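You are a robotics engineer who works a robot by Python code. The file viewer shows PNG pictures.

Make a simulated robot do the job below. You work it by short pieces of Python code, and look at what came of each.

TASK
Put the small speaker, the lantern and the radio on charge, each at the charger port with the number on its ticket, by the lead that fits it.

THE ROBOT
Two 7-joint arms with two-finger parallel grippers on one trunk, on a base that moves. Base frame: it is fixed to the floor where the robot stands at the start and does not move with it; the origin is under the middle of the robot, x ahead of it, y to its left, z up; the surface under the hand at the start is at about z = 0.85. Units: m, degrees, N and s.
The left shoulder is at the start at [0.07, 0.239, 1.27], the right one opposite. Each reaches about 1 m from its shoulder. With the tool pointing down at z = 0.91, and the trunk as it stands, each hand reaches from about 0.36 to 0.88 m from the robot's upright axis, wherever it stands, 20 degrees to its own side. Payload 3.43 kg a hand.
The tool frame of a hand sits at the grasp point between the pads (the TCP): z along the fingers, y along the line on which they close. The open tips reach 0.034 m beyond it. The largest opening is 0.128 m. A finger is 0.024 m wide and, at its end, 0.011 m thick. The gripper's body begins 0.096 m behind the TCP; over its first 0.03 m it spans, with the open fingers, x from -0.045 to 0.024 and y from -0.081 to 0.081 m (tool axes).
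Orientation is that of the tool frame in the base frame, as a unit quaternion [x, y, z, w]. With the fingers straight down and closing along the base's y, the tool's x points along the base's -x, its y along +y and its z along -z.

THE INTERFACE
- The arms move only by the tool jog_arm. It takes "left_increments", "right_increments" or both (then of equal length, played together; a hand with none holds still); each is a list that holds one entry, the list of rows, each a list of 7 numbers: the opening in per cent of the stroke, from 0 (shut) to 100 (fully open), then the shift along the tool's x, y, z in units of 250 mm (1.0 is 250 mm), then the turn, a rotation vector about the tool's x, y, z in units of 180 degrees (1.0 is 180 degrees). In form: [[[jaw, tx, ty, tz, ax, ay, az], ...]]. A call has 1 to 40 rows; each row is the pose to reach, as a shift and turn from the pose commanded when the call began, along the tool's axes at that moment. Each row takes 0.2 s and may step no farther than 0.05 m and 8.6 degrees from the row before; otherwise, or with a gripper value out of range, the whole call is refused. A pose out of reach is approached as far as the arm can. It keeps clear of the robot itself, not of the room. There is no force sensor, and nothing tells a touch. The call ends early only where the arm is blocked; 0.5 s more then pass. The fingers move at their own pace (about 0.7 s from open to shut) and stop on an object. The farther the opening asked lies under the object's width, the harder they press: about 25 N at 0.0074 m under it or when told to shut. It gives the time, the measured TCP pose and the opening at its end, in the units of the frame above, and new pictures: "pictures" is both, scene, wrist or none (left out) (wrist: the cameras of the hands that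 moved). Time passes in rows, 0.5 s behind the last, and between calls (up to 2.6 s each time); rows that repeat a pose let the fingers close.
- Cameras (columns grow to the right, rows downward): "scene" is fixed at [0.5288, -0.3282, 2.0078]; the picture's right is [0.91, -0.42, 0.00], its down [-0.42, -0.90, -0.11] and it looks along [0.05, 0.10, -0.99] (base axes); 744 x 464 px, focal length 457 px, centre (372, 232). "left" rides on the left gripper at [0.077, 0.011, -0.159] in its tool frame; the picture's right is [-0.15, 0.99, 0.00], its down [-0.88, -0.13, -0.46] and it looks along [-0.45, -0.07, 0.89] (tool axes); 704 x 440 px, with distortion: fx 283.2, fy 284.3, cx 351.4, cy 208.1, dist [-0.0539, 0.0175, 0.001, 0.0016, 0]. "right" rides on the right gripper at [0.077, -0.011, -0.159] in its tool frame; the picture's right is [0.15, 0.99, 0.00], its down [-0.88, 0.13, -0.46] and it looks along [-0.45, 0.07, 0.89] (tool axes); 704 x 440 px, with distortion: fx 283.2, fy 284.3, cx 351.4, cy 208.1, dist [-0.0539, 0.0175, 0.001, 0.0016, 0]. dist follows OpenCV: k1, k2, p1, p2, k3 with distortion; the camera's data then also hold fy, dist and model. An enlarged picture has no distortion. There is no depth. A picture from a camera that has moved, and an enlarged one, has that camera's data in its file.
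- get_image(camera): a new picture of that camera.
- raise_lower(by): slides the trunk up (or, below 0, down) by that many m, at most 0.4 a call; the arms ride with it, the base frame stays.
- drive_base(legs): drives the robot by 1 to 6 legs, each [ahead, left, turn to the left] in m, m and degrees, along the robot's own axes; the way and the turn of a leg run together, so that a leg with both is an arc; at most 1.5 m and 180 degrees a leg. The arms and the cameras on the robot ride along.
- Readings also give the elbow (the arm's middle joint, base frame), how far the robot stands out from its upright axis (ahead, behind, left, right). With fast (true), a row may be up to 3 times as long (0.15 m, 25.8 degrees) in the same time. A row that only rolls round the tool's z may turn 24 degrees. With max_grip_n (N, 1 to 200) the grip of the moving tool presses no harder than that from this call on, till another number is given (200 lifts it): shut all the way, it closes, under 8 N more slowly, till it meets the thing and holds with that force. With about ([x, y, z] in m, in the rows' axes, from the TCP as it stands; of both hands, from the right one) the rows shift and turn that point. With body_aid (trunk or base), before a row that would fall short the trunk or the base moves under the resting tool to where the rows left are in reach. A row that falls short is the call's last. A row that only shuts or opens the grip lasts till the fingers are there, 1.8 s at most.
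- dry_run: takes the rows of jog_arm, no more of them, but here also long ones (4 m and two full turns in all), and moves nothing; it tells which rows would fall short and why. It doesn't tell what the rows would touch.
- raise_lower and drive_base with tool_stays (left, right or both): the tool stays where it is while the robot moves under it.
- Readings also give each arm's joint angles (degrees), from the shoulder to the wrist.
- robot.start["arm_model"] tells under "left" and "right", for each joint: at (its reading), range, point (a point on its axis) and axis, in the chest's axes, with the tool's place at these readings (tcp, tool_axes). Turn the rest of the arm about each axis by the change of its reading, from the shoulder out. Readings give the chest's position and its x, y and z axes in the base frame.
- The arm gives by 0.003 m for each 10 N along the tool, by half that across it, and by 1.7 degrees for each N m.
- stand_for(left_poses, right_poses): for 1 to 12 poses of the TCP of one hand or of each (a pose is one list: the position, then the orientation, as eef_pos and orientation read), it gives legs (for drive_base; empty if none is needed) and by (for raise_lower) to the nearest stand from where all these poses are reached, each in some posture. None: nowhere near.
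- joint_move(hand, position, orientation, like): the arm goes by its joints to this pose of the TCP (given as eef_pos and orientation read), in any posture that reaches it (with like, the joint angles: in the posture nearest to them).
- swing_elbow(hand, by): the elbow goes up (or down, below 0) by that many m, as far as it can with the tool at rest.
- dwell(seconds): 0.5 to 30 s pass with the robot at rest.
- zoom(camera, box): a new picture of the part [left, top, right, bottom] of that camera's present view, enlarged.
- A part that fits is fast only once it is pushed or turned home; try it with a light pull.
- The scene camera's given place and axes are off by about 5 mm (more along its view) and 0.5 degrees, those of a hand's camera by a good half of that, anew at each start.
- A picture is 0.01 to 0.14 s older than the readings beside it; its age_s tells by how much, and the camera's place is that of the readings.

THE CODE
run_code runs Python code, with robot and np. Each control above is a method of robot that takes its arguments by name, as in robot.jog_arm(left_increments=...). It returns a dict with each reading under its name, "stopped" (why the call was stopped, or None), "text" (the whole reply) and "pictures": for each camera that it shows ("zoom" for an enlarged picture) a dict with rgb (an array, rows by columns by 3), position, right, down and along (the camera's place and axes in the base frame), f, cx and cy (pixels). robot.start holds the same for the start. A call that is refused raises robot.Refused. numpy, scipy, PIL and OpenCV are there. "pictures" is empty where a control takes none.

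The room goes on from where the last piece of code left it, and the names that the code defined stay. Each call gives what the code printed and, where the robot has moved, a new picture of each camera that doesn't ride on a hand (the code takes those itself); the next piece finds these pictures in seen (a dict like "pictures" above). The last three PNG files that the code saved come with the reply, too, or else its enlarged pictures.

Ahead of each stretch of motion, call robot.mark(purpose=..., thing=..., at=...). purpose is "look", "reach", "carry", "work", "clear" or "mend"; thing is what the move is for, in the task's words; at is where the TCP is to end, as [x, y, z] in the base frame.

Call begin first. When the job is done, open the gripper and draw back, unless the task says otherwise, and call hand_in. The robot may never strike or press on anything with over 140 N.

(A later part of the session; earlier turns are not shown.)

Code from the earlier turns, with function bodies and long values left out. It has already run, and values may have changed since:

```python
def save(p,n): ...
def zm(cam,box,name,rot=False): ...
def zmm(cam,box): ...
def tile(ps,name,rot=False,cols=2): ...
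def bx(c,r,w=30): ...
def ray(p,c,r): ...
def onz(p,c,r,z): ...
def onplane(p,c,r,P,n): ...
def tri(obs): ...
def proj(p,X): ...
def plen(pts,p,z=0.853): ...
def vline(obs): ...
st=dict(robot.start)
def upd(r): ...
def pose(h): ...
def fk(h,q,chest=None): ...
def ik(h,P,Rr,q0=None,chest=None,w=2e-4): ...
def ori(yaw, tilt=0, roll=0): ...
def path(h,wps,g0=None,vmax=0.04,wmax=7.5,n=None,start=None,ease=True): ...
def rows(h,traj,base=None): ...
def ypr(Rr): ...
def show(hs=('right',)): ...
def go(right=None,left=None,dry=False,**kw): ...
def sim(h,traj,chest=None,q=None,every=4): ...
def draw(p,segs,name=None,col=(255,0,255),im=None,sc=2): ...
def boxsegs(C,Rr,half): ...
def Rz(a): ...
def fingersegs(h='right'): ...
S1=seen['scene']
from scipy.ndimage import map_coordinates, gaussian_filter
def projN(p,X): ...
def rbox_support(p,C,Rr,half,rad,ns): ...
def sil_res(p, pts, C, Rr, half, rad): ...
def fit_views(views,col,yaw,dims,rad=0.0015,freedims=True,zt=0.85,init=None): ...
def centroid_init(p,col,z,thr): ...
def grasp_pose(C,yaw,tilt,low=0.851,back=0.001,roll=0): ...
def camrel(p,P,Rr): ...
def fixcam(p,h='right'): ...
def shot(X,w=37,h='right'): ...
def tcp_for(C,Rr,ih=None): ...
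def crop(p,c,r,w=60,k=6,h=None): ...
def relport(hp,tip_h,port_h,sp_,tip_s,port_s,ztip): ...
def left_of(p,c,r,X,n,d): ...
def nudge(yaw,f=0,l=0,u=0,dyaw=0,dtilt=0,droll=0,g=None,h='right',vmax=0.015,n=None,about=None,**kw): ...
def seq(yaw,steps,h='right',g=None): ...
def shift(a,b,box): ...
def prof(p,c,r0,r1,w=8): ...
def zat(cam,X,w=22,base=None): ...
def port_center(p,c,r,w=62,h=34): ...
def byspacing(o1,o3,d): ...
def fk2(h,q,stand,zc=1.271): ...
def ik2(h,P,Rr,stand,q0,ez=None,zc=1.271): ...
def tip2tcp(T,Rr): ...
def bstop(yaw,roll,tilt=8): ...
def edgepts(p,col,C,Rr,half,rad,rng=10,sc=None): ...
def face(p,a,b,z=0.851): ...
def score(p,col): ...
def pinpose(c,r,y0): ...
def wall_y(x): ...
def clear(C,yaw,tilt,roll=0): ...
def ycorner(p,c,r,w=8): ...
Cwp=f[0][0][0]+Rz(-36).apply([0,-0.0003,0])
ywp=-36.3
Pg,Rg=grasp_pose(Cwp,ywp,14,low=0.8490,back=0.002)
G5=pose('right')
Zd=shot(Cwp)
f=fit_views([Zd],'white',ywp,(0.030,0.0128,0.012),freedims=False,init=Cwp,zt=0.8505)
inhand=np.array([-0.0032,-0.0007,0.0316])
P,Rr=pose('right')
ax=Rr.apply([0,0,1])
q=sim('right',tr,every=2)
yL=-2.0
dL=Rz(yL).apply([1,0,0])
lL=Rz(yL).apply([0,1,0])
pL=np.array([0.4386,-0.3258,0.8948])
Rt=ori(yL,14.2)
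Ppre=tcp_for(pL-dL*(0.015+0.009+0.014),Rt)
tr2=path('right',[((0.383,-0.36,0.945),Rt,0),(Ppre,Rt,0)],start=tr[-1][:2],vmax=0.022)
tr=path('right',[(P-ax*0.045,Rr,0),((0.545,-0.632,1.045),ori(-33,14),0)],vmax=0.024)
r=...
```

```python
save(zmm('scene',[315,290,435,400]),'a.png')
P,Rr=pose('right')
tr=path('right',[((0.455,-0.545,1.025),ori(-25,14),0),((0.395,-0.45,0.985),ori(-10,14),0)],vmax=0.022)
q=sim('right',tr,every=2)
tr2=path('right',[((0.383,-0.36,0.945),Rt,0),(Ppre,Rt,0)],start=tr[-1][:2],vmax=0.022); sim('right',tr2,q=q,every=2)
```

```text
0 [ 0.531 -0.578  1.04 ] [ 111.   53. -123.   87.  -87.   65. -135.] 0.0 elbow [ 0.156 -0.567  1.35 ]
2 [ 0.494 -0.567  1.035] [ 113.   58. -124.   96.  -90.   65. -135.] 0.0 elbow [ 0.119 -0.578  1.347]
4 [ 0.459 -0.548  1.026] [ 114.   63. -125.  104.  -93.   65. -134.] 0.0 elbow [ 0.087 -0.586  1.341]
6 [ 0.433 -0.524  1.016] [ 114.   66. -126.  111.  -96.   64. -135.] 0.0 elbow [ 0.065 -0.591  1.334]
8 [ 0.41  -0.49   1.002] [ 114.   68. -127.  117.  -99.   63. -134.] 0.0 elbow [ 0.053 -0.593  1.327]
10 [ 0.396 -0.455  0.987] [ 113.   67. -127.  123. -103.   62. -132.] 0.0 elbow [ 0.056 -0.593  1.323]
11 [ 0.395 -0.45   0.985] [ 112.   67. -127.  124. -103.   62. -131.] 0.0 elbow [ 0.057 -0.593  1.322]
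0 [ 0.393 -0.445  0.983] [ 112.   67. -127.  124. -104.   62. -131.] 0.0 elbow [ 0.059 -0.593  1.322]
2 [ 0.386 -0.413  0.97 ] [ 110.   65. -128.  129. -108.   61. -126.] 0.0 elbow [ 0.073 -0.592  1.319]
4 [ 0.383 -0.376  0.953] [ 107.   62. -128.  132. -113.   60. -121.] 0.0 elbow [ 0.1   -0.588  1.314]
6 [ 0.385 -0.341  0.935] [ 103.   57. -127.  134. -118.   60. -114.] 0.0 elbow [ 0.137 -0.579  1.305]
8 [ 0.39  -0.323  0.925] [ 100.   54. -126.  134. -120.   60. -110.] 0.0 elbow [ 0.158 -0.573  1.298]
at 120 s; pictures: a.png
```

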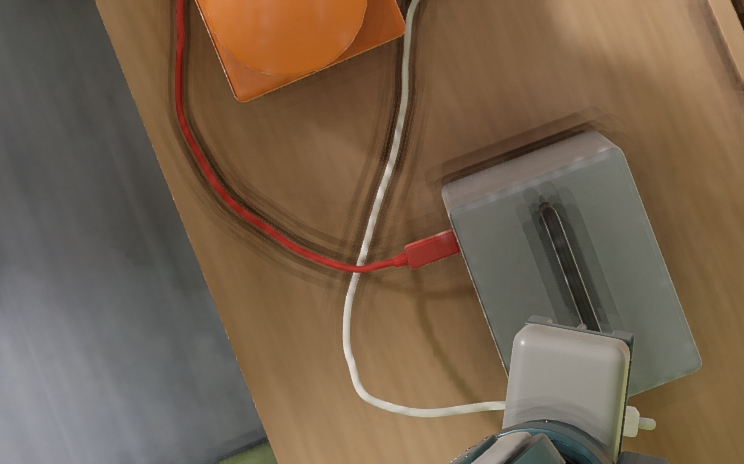

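```python
tr=path('right',[((0.455,-0.545,1.025),ori(-25,14),0),((0.395,-0.45,0.985),ori(-10,14),0),((0.384,-0.385,0.958),ori(-4,14),0)],vmax=0.02)
r=go(tr,pictures='wrist'); R12=fixcam(r['pictures']['right']); save(R12,'b.png')
save(zmm('scene',[290,255,450,400]),'a.png'); Zl3=shot(pL)
```

```text
right [ 0.3826 -0.3847  0.9584] yaw/tilt/roll [-4.18 14.03 -0.18] grip 0.0119 q [104.7, 64.1, -123.2, 131.6, -111.3, 62.7, -123.6] elbow [0.0843, -0.5898, 1.3035]
t 124.5 stopped None out [0.764, 0.299, 0.512, 0.694] chest [0.0331, 0.0794, 1.2671]
at 125 s; pictures: scene, b.png, a.png
```

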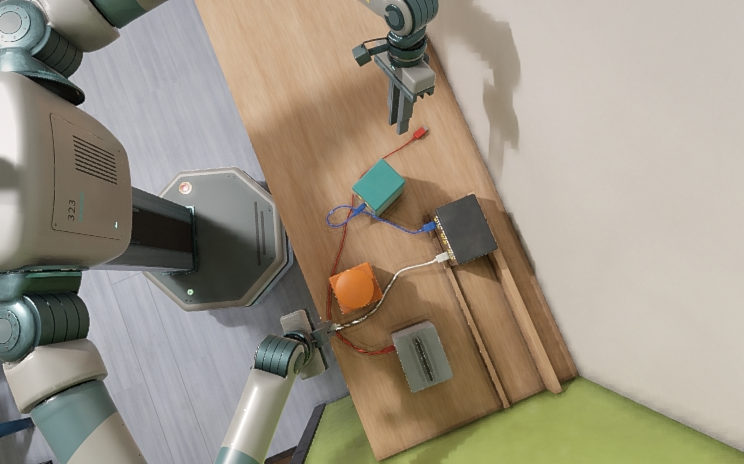

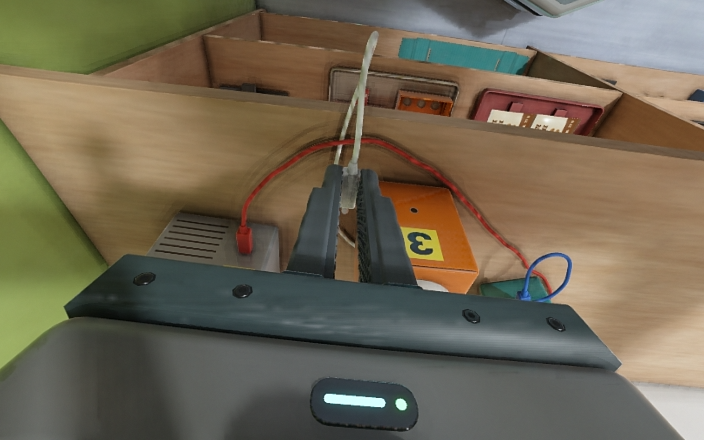

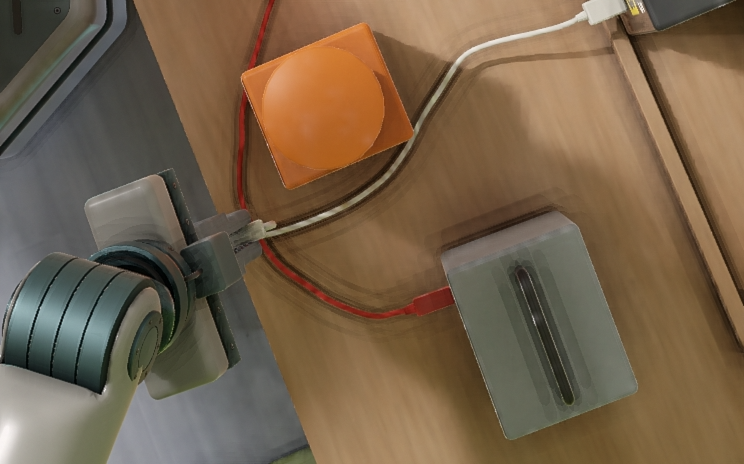

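```python
sl=zmm('scene',[290,255,450,400])
cs=[onz(sl,*c,0.957)+[-0.003,-0.003,0] for c in[(241,73),(364,21),(415,136),(286,190)]]; print(np.array(cs),[(c-pL)@dL for c in cs])
Rl=bstop(yL,-15,14); Tl=pL+dL*(0.0995+0.002+0.012); Tl[2]=0.896; Pl=Tl-Rl.apply([0,0,0.034]); print(Pl)
tl=path('left',[((0.63,-0.24,1.09),bstop(0,-17,14),0.022),(Pl+dL*0.006-Rl.apply([0,0,0.11]),Rl,0.022),(Pl+dL*0.004-Rl.apply([0,0,0.03]),Rl,0.022),(Pl,Rl,0.022)],vmax=0.035)
for p,r_,g in tl: print((p+r_.apply([0,0,0.034])).round(3),end='')
print(); sim('left',tl,every=3)
tr=path('right',[((0.385,-0.335,0.935),Rt,0),(Ppre,Rt,0)],vmax=0.015); go(tr,tl,dry=True)
```

```text
[[ 0.4411 -0.2803  0.957 ]
 [ 0.5365 -0.2835  0.957 ]
 [ 0.5352 -0.373   0.957 ]
 [ 0.4362 -0.369   0.957 ]] [np.float64(0.0008876683680133009), np.float64(0.09633357924718339), np.float64(0.09816323923440802), np.float64(-0.0009312714212177843)]
[ 0.5603 -0.3212  0.9279]
[ 0.708 -0.068  1.08 ][ 0.697 -0.095  1.08 ][ 0.683 -0.13   1.078][ 0.669 -0.162  1.075][ 0.654 -0.192  1.071][ 0.64  -0.219  1.066][ 0.625 -0.245  1.06 ][ 0.61  -0.269  1.047][ 0.595 -0.291  1.021][ 0.582 -0.305  0.992][ 0.573 -0.314  0.961][ 0.564 -0.322  0.927][ 0.555 -0.328  0.904][ 0.552 -0.33   0.896]
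0 [ 0.715 -0.056  1.111] [  89.   29.  -79.   77.  -74.   85. -105.] 0.0 elbow [0.603 0.323 1.269]
3 [ 0.676 -0.151  1.106] [  90.   18.  -81.   72.  -76.   84. -101.] 0.0 elbow [0.602 0.238 1.272]
6 [ 0.633 -0.235  1.091] [  90.    7.  -82.   65.  -77.   83. -100.] 0.0 elbow [0.585 0.155 1.271]
9 [ 0.59  -0.297  1.024] [  86.   -3.  -85.   57.  -80.   80. -101.] 0.0 elbow [0.557 0.088 1.238]
12 [ 0.564 -0.319  0.936] [  79.   -7.  -89.   54.  -83.   74. -102.] 0.0 elbow [0.537 0.066 1.188]
13 [ 0.56  -0.321  0.928] [  78.   -7.  -89.   54.  -84.   73. -102.] 0.0 elbow [0.535 0.064 1.184]
every row is in reach
at 125 s; pictures: scene, 370_zoom.png
```

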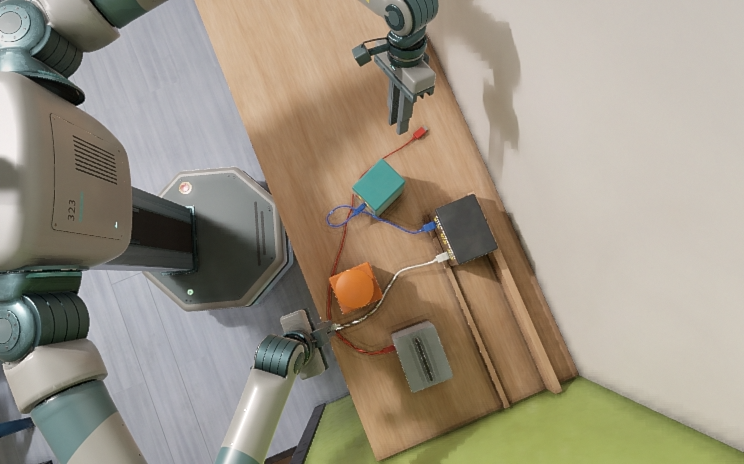

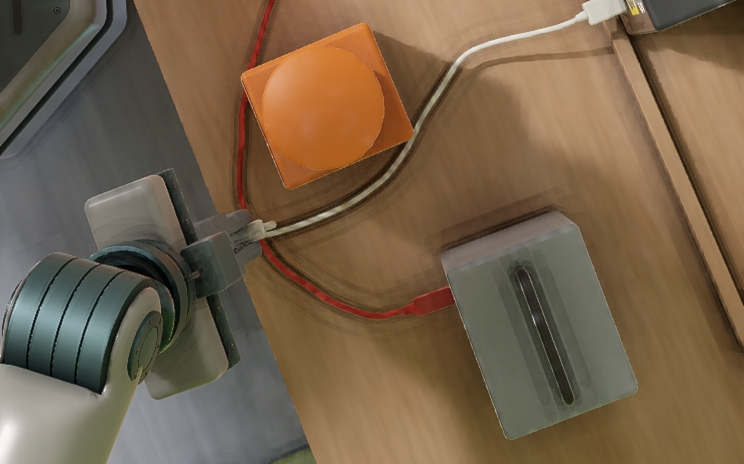

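```python
r=go(tr,tl,pictures='wrist'); save(r['pictures']['right'],'b.png'); save(r['pictures']['left'],'c.png')
Zi=shot(pL-dL*0.006); sq=zat('scene',pL-dL*0.005,22,S1); tile([Zi,sq,crop(Zi,352,205,70,5,45),crop(sq,365,235,70,5,45)],'a.png')
```

```text
right [ 0.3894 -0.3247  0.9249] yaw/tilt/roll [-1.59 14.25  0.2 ] grip 0.0119 q [97.6, 55.7, -122.3, 134.0, -120.1, 62.4, -111.9] elbow [0.1486, -0.572, 1.2882]
left [ 0.56   -0.322   0.9275] yaw/tilt/roll [  1.62 -14.57 -14.39] grip 0.0217 q [78.0, -6.6, -88.2, 55.5, -85.0, 73.5, -101.1] elbow [0.5349, 0.0712, 1.1844]
t 127.9 stopped None out [0.731, 0.299, 0.303, 0.66] chest [0.0328, 0.0786, 1.2706]
at 128 s; pictures: scene, b.png, c.png, a.png
```

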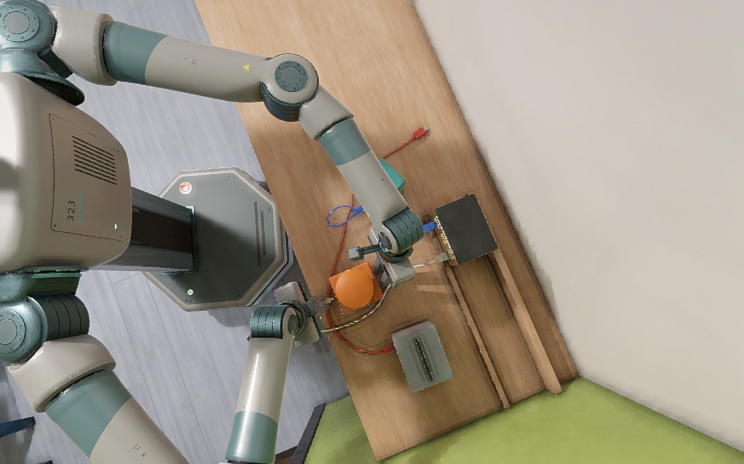

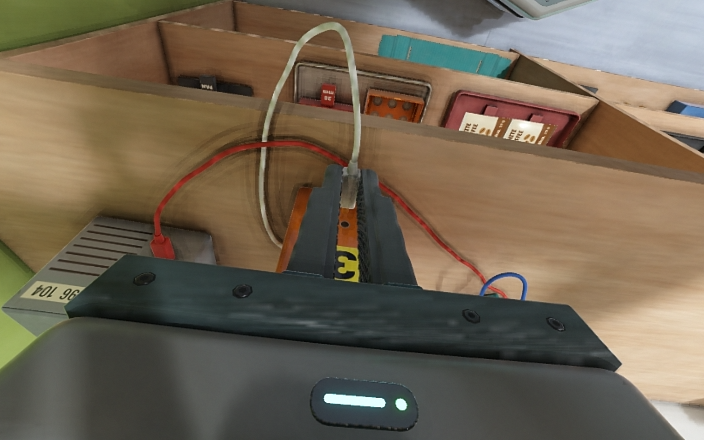

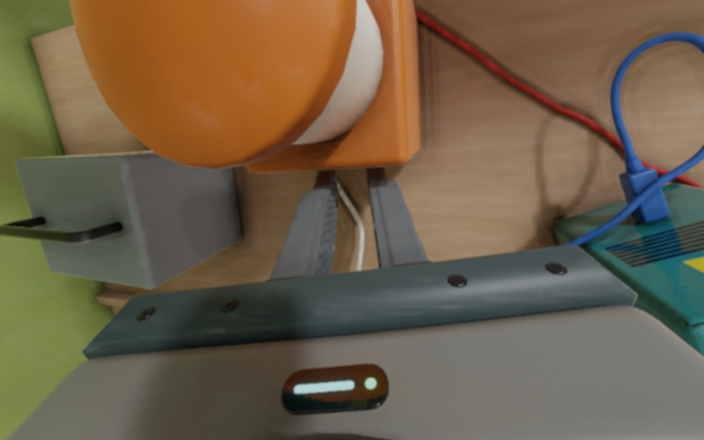

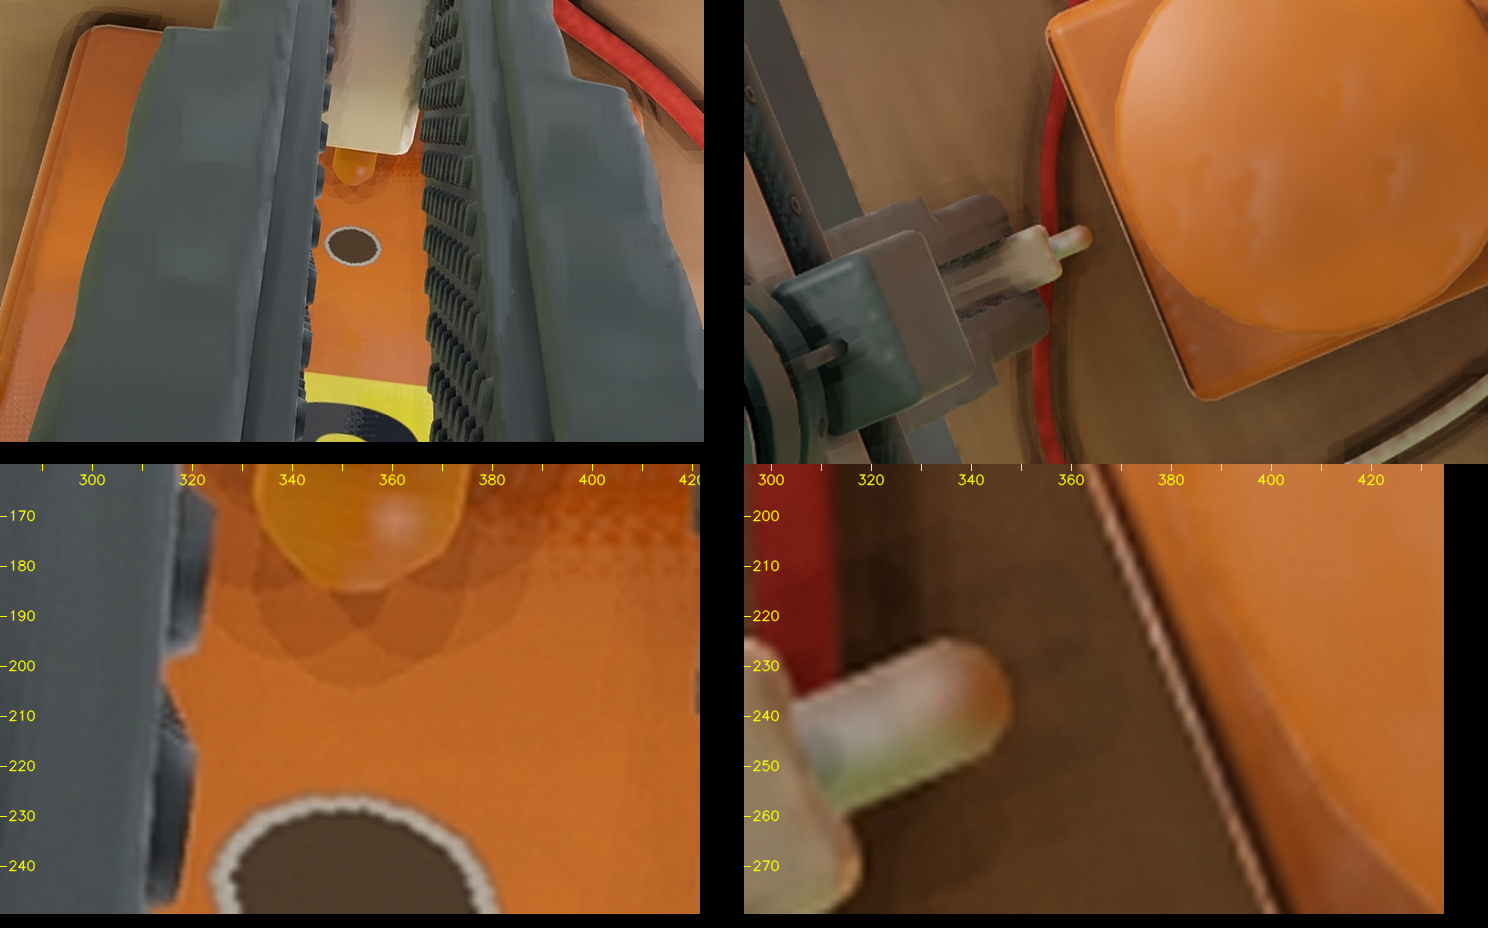

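```python
P,Rr=pose('right'); zc=(P+Rr.apply(inhand))[2]
c=port_center(Zi,353,246,31,26); print(c)
Th=onz(Zi,353.7,164.5,zc); Ts=onz(sq,337,236.5,zc)
e1=onz(sq,362.8,190,0.9555); e2=onz(sq,400,279.5,0.9555); print('yaw',np.degrees(np.arctan2(*(e1-e2)[1::-1]))-90)
eL=(e1+e2)/2; gap=(eL-Ts)@dL; X=onplane(Zi,353,245.8,Th+dL*gap,dL); rel=Rz(-yL).apply(X-Th); print('gap',gap,'Th',Th,'X',X,rel,Rz(-yL).apply(Th-(P+Rr.apply(inhand))))
b=onz(Zi,100,26,0.851); print('by foot edge',onplane(Zi,353,245.8,b-dL*0.001,dL))
tipW=Rr.inv().apply(Th-P)
```

```text
[352.4013 245.9887]
yaw -1.634729211933589
gap 0.01459015041732833 Th [ 0.4222 -0.3265  0.8951] X [ 0.4369 -0.3251  0.8953] [0.0146 0.0019 0.0003] [ 0.022  -0.0001  0.    ]
by foot edge [ 0.4388 -0.325   0.8933]
at 128 s; pictures: none, as the robot has not moved
```

```python
robot.mark(purpose='work',thing='pin plug of the white lead into the lantern',at=(P+dL*0.025+lL*0.002).tolist())
r=go(nudge(yL,0.0100,0.0018,0.0003,dyaw=-0.2,about=tipW,vmax=0.005))
Zi=shot(X-dL*0.002); sq=zat('scene',pL-dL*0.005,22,S1)
tile([crop(Zi,352,220,50,7,45),crop(sq,375,220,50,7,45)],'a.png')
```

```text
right [ 0.3996 -0.3229  0.9258] yaw/tilt/roll [-1.59 14.25  0.2 ] grip 0.0118 q [97.5, 54.5, -121.8, 132.8, -119.2, 62.2, -112.1] elbow [0.1565, -0.572, 1.2871]
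t 129.3 stopped None out [0.731, 0.299, 0.303, 0.655] chest [0.0329, 0.0786, 1.2706]
at 129 s; pictures: scene, a.png
```

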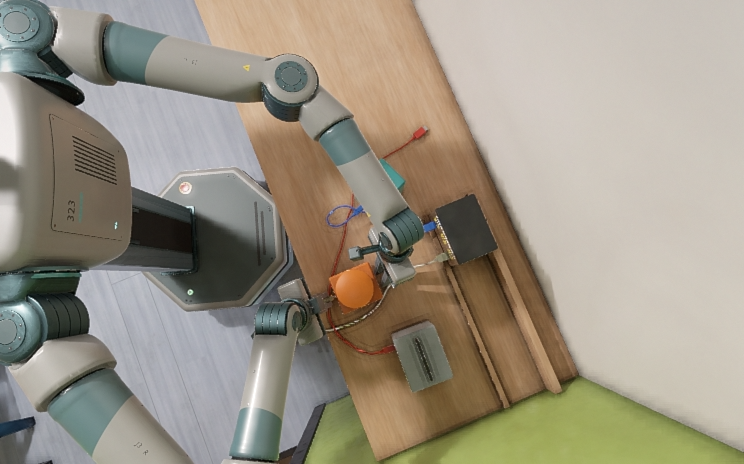

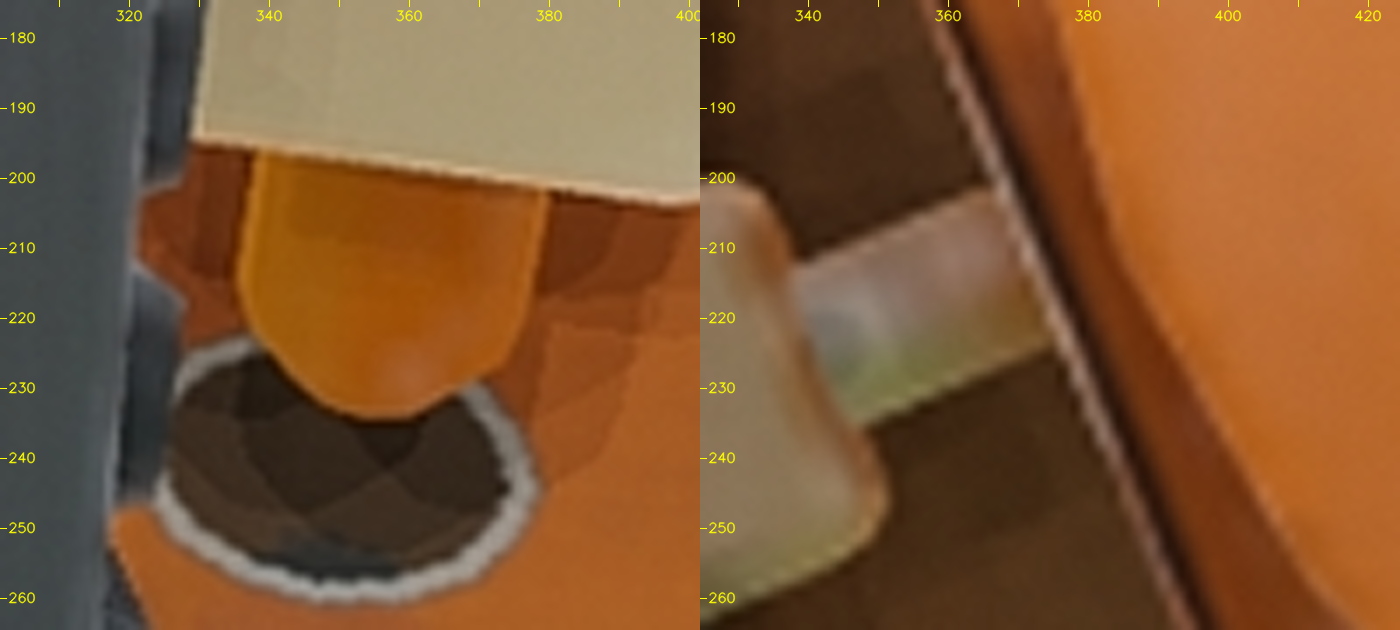

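```python
P,Rr=pose('right'); zc=(P+Rr.apply(inhand))[2]
Th=onz(Zi,357.5,213.7,zc); Ts=onz(sq,370,211.5,zc)
gap=(eL-Ts)@dL; X=onplane(Zi,350.5,241.3,Th+dL*gap,dL); rel=Rz(-yL).apply(X-Th); print(gap,X,rel)
l,u=rel[1]*1000,rel[2]*1000
if abs(l)<1.5 and abs(u)<1.5:
    r=go(seq(yL,[(0.8,l,u),(2.2,l,u),(3.6,l,u),(5.0,l,u),(6.4,l,u)]))
    Zi=shot(X-dL*0.002); sq1=zat('scene',pL-dL*0.005,22,S1)
    tile([crop(Zi,352,220,50,7,45),crop(sq1,375,220,50,7,45)],'a.png')
```

```text
0.00540835047684585 [ 0.4383 -0.325   0.8956] [ 0.0054 -0.0002 -0.0004]
right [ 0.4055 -0.3235  0.9244] yaw/tilt/roll [-1.82 14.13  0.23] grip 0.0118 q [99.0, 53.5, -123.2, 131.9, -118.2, 61.1, -112.1] elbow [0.1635, -0.567, 1.2967]
t 130.5 stopped None out [0.731, 0.299, 0.303, 0.651] chest [0.0326, 0.0798, 1.2678]
at 131 s; pictures: scene, a.png
```

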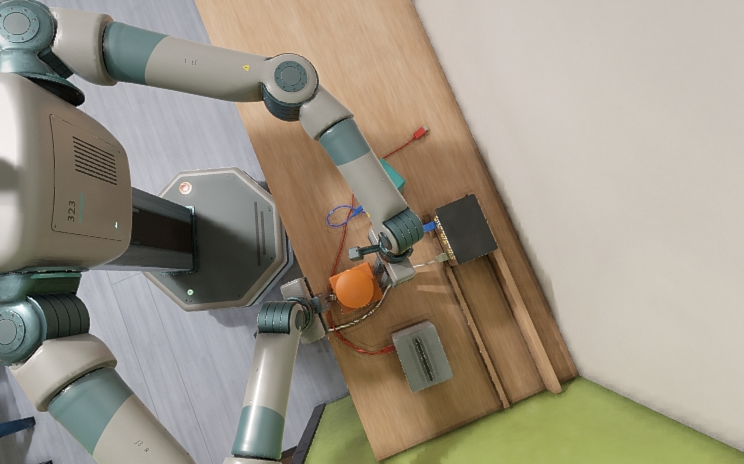

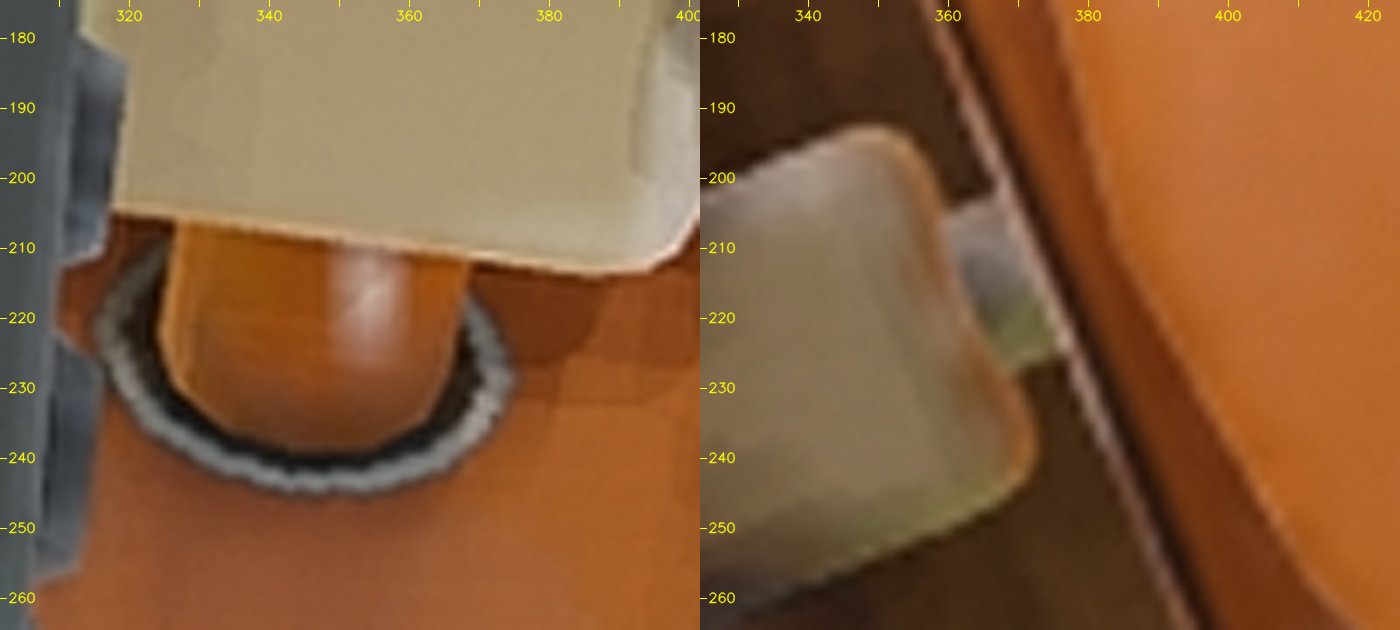

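```python
r=go(seq(yL,[(1.8*i,0,0) for i in range(1,11)])); show(('left',))
Zi=shot(X+dL*0.002); sq2=zat('scene',pL-dL*0.005,22,S1); print(prof(Zi,360,200,420)); print(shift(sq1,sq2,(425,345,510,420)))
tile([Zi,sq2],'a.png')
```

```text
right [ 0.4178 -0.3243  0.9264] yaw/tilt/roll [-1.59 13.66  0.19] grip 0.0118 q [99.0, 52.0, -122.6, 129.2, -115.8, 60.7, -113.9] elbow [0.1698, -0.5595, 1.2965]
t 133.0 stopped None out [0.731, 0.299, 0.303, 0.644] chest [0.0324, 0.08, 1.2678]
left [ 0.5648 -0.3203  0.9279] yaw/tilt/roll [  1.5  -13.62 -14.41] grip 0.0213 q [78.8, -6.5, -89.3, 55.4, -84.5, 72.9, -101.3] elbow [0.5342, 0.0668, 1.1849]
t 133.0 stopped None out [0.731, 0.299, 0.303, 0.644] chest [0.0324, 0.08, 1.2678]
[(262, 13), (266, 28), (277, 8), (280, 6), (367, 20), (395, 35)]
(np.float64(31.8), np.float64(-13.89), 0.896)
at 133 s; pictures: scene, a.png
```

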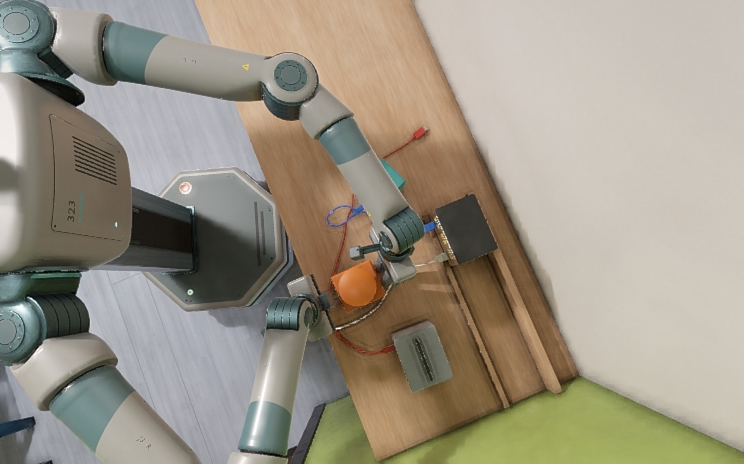

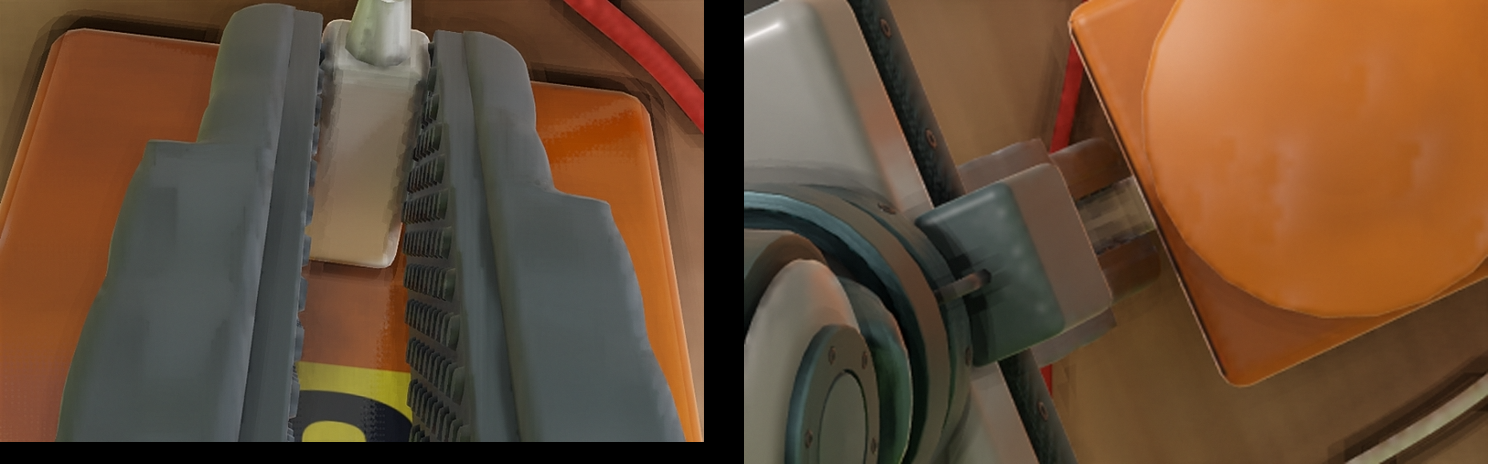

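```python
def edge(p,c,r0,r1,w=8):
    v=p['rgb'][r0:r1,c-w:c+w].astype(float).mean(1); g=np.linalg.norm(np.gradient(gaussian_filter(v,(0.8,0)),axis=0),axis=1); i=g.argmax()
    return r0+i+0.5*(g[i-1]-g[i+1])/(g[i-1]-2*g[i]+g[i+1])
print(edge(Zi,360,350,380)-edge(Zi,360,255,275))
r=go(seq(yL,[(1.6,0,0),(3.2,0,0)])); show(('left',))
Zi2=shot(X+dL*0.004); pr=prof(Zi2,360,200,420); print(pr); print(edge(Zi2,360,340,385)-edge(Zi2,360,245,285))
tile([Zi,Zi2],'a.png')
```

```text
101.7592462884532
right [ 0.4215 -0.3236  0.926 ] yaw/tilt/roll [-1.58 13.32  0.3 ] grip 0.0119 q [99.0, 51.6, -122.5, 128.7, -115.2, 60.6, -114.3] elbow [0.1756, -0.5629, 1.2962]
t 133.8 stopped None out [0.732, 0.299, 0.303, 0.642] chest [0.0326, 0.08, 1.2678]
left [ 0.5677 -0.3197  0.9296] yaw/tilt/roll [  1.48 -13.39 -14.53] grip 0.0213 q [78.9, -6.4, -89.4, 55.4, -84.6, 72.8, -101.3] elbow [0.5351, 0.0692, 1.1865]
t 133.8 stopped None out [0.732, 0.299, 0.303, 0.642] chest [0.0326, 0.08, 1.2678]
[(272, 13), (275, 22), (286, 8), (377, 19), (405, 37)]
102.01719439424284
at 134 s; pictures: scene, a.png
```

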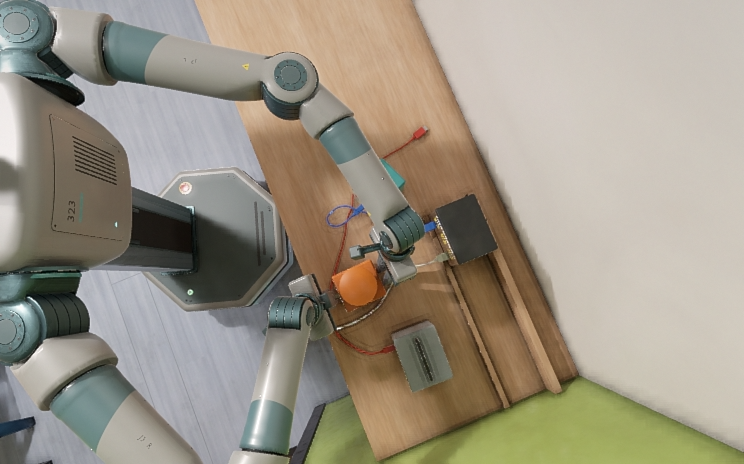

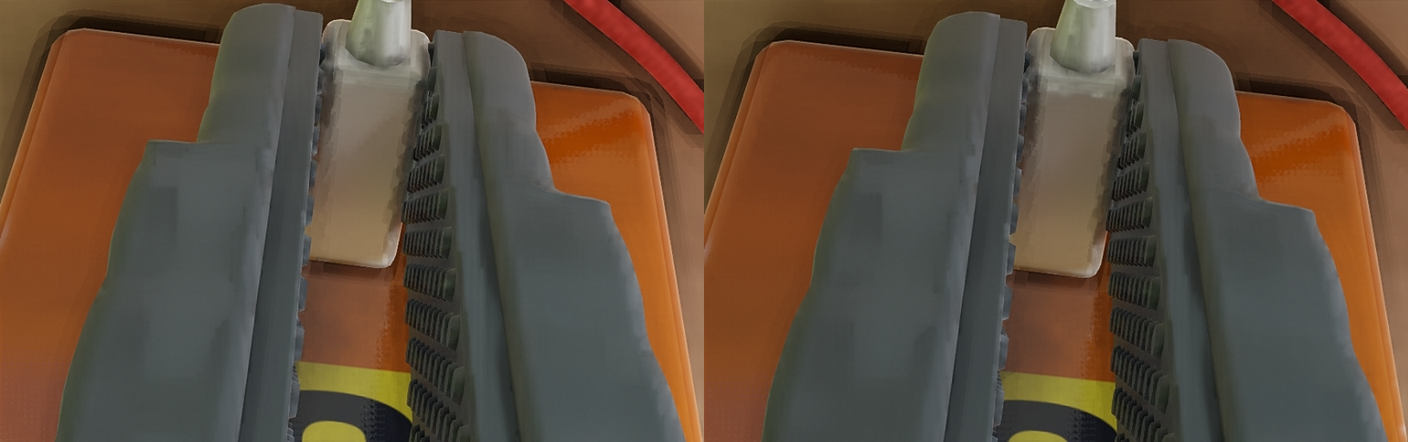

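```python
Pl0,Rl0=pose('left')
tl=[(Pl0,Rl0,0.022)]*2+path('left',[(Pl0+dL*0.005-Rl0.apply([0,0,0.05]),Rl0,0.022),(Pl0+dL*0.015-Rl0.apply([0,0,0.155]),Rl0,0.022),((0.66,-0.08,1.11),bstop(0,-20,14),0.022),((0.70,0.16,1.11),bstop(3,-25,14),0.022)],vmax=0.04)
n=7; tr=seq(yL,[(-14*(i+1)/n,0,0) for i in range(n)])
robot.mark(purpose='work',thing='light pull on the white plug in the lantern',at=tr[-1][0].tolist())
r=go(tr,tl)
Zi3=shot(X-dL*0.006); print(prof(Zi3,360,200,420)); sq4=zat('scene',pL-dL*0.005,22,S1); print(shift(sq1,sq4,(425,345,510,420)))
X0=onz(S1,419,133,0.856); k=zat('scene',X0,25,S1); f=fit_views([k],'red',10,(0.030,0.018,0.0113),freedims=False,init=X0,zt=0.8505); print(f)
tile([Zi3,sq4,dict(rgb=draw(k,boxsegs(f[0][0][0],Rz(f[0][0][1]),f[1]/2000),sc=1)),zmm('scene',[315,140,445,250])],'a.png')
```

```text
right [ 0.4128 -0.3222  0.9244] yaw/tilt/roll [-1.96 14.14  0.01] grip 0.0118 q [99.1, 53.0, -122.3, 130.7, -116.9, 61.3, -113.1] elbow [0.1642, -0.5655, 1.2918]
left [0.6962 0.1575 1.1051] yaw/tilt/roll [  9.75 -16.7  -24.11] grip 0.0214 q [84.5, 57.2, -73.9, 94.5, -67.3, 86.4, -115.6] elbow [0.5338, 0.521, 1.2487]
t 138.3 stopped None out [0.674, 0.299, 0.662, 0.646] chest [0.0329, 0.0814, 1.262]
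[(281, 31), (284, 5), (292, 8), (296, 7), (299, 5), (386, 20), (414, 41)]
(np.float64(7.03), np.float64(-9.9), 0.947)
([(array([ 0.8024, -0.0301,  0.8562]), np.float64(14.949334379044068))], array([30.    , 18.0001, 11.3   ]), np.float64(0.33810138552240687))
at 138 s; pictures: scene, a.png
```

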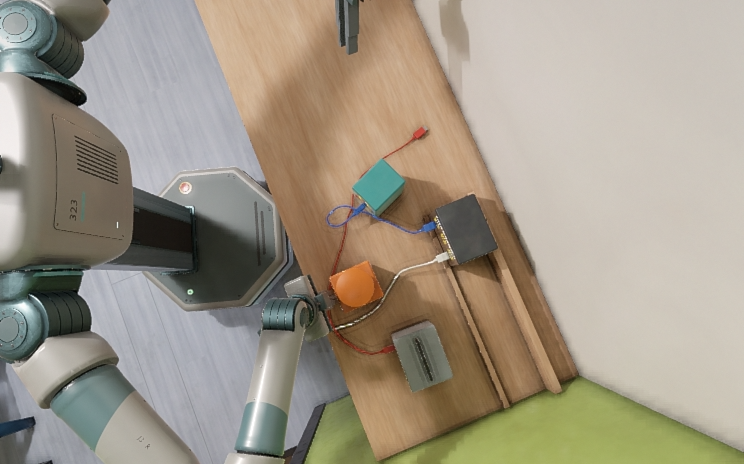

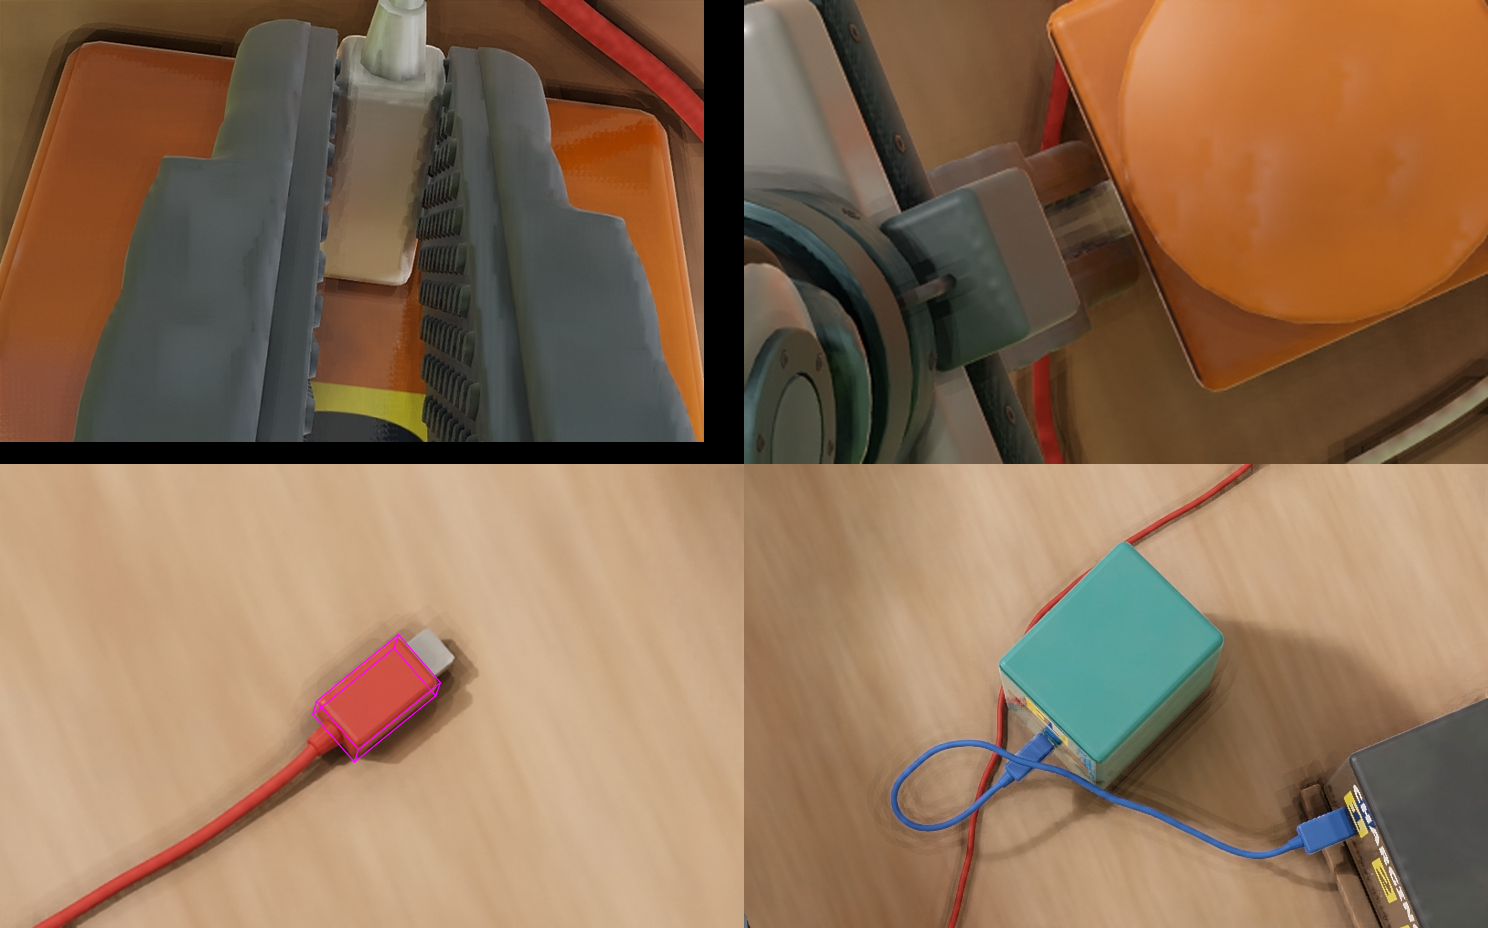

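```python
Crb=f[0][0][0]+[-0.0035,-0.004,0]; yrb=15.0
P,Rr=pose('right'); ax=Rr.apply([0,0,1])
Pg,Rg=grasp_pose(Crb,yrb,14,low=0.8500,back=0.0015); Ph=Pg-Rg.apply([0,0,0.05])
tr=[(P,Rr,0.022),(P,Rr,0.022)]+path('right',[(P-ax*0.04,Rr,0.026),((0.392,-0.295,1.045),Rr,0.03),((0.45,-0.225,1.085),ori(4,14),0.032),((0.62,-0.12,1.07),ori(10,14),0.032),((0.755,-0.048,1.01),Rg,0.032),(Ph,Rg,0.032)],g0=0.022,vmax=0.04)
for p,r_,g in tr[2:]: print((p+r_.apply([0,0,0.034])).round(3),end='')
print(); sim('right',tr[2:]+[(Pg,Rg,0.03)],every=3); go(tr+[(Pg-Rg.apply([0,0,0.025]),Rg,0.03),(Pg,Rg,0.03)],dry=True)
```

```text
[ 0.418 -0.322  0.901][ 0.411 -0.322  0.93 ][ 0.405 -0.315  0.971][ 0.4   -0.299  1.007][ 0.409 -0.277  1.03 ][ 0.436 -0.245  1.047][ 0.465 -0.218  1.052][ 0.496 -0.195  1.051][ 0.53  -0.174  1.049][ 0.565 -0.154  1.045][ 0.6   -0.134  1.041][ 0.634 -0.115  1.036][ 0.671 -0.094  1.028][ 0.708 -0.074  1.014][ 0.741 -0.056  0.997][ 0.763 -0.046  0.977][ 0.777 -0.04   0.945][ 0.784 -0.038  0.913][ 0.786 -0.038  0.901]
0 [ 0.41  -0.322  0.934] [ 100.   53. -122.  131. -115.   62. -114.] 0.0 elbow [ 0.162 -0.567  1.295]
3 [ 0.392 -0.299  1.04 ] [ 113.   54. -117.  138. -101.   69. -113.] 0.0 elbow [ 0.145 -0.563  1.355]
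6 [ 0.457 -0.219  1.085] [ 114.   39. -111.  129.  -91.   68. -115.] 0.0 elbow [ 0.236 -0.507  1.397]
9 [ 0.557 -0.155  1.078] [ 110.   25. -108.  112.  -89.   67. -121.] 0.0 elbow [ 0.32  -0.437  1.389]
12 [ 0.663 -0.096  1.06 ] [ 104.   11. -107.   88.  -86.   67. -134.] 0.0 elbow [ 0.386 -0.355  1.358]
15 [ 0.755 -0.048  1.01 ] [  96.   -3. -106.   60.  -84.   66. -151.] 0.0 elbow [ 0.431 -0.259  1.296]
18 [ 0.778 -0.04   0.934] [  88.   -8. -108.   48.  -85.   63. -157.] 0.0 elbow [ 0.438 -0.221  1.24 ]
19 [ 0.79  -0.037  0.886] [  83.  -12. -108.   38.  -85.   61. -163.] 0.0 elbow [ 0.437 -0.188  1.201]
every row is in reach
at 138 s; pictures: scene
```

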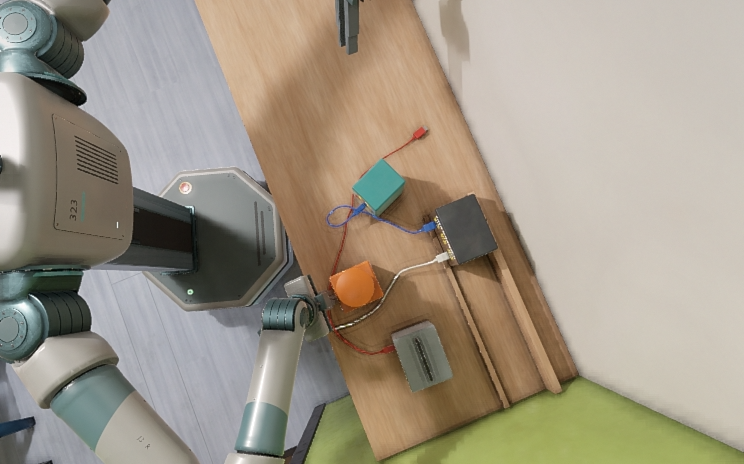

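```python
robot.mark(purpose='reach',thing='big plug of the red lead',at=Pg.tolist())
r=go(tr,pictures='wrist'); save(r['pictures']['right'],'b.png')
Zb=shot(Crb); f=fit_views([Zb],'red',yrb,(0.030,0.018,0.0113),freedims=False,init=Crb,zt=0.8505); print(f)
im=draw(Zb,boxsegs(f[0][0][0],Rz(f[0][0][1]),f[1]/2000),sc=1); tile([dict(rgb=im),zat('scene',pL-dL*0.03,30,S1)],'a.png')
```

```text
right [ 0.779  -0.0398  0.9354] yaw/tilt/roll [15.16 14.13 -0.03] grip 0.0318 q [88.5, -7.1, -107.0, 51.0, -86.5, 62.8, -155.6] elbow [0.4374, -0.2298, 1.2419]
t 143.9 stopped None out [0.785, 0.299, 0.664, 0.304] chest [0.0347, 0.0828, 1.2645]
([(array([ 0.7993, -0.0327,  0.8561]), np.float64(15.763203717463137))], array([29.9999, 17.9994, 11.2999]), np.float64(0.730661334384628))
at 144 s; pictures: scene, b.png, a.png
```

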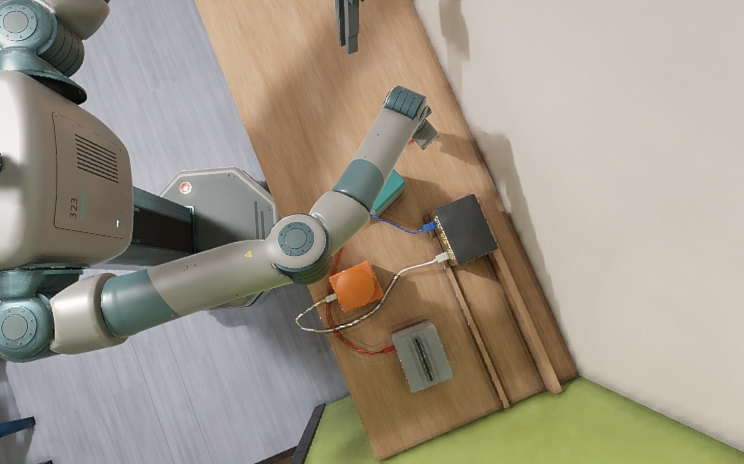

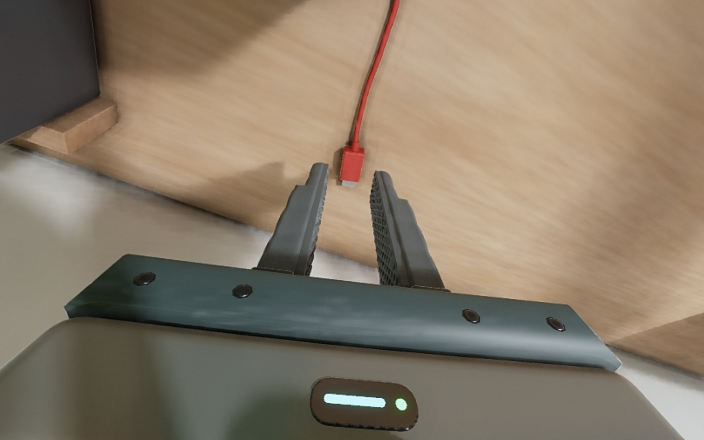

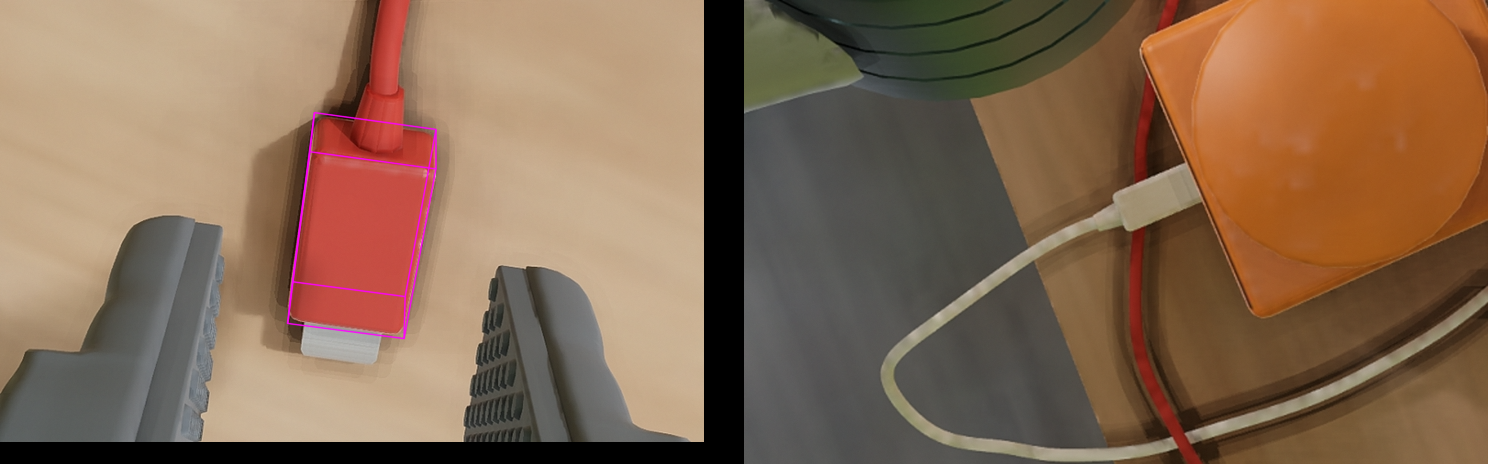

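```python
Crb=f[0][0][0]+Rz(15).apply([0,-0.0003,0]); yrb=15.4
Pg,Rg=grasp_pose(Crb,yrb,14,low=0.8485,back=0.0015)
tr=path('right',[(Pg,Rg,0.027)],vmax=0.015)+[(Pg,Rg,0.027),(Pg,Rg,0.0)]
r=go(tr); G6=pose('right'); print(Pg)
Zd=shot(Crb); f=fit_views([Zd],'red',yrb,(0.030,0.018,0.0113),freedims=False,init=Crb,zt=0.8505); print(f)
draw(Zd,boxsegs(f[0][0][0],Rz(f[0][0][1]),f[1]/2000),'a.png',sc=2)
print(G6[1].inv().apply(f[0][0][0]-G6[0]))
```

```text
right [ 0.79   -0.0355  0.886 ] yaw/tilt/roll [15.16 14.13 -0.03] grip 0.0169 q [83.2, -11.0, -107.5, 41.3, -87.0, 60.7, -160.9] elbow [0.4383, -0.2008, 1.2023]
t 146.3 stopped None out [0.794, 0.299, 0.664, 0.307] chest [0.0342, 0.0831, 1.2646]
[ 0.79   -0.0356  0.8844]
([(array([ 0.7991, -0.0331,  0.8561]), np.float64(16.30617300919611))], array([29.9998, 18.    , 11.2998]), np.float64(0.3319257787410379))
[-0.0018 -0.      0.0312]
at 146 s; pictures: scene, a.png
```

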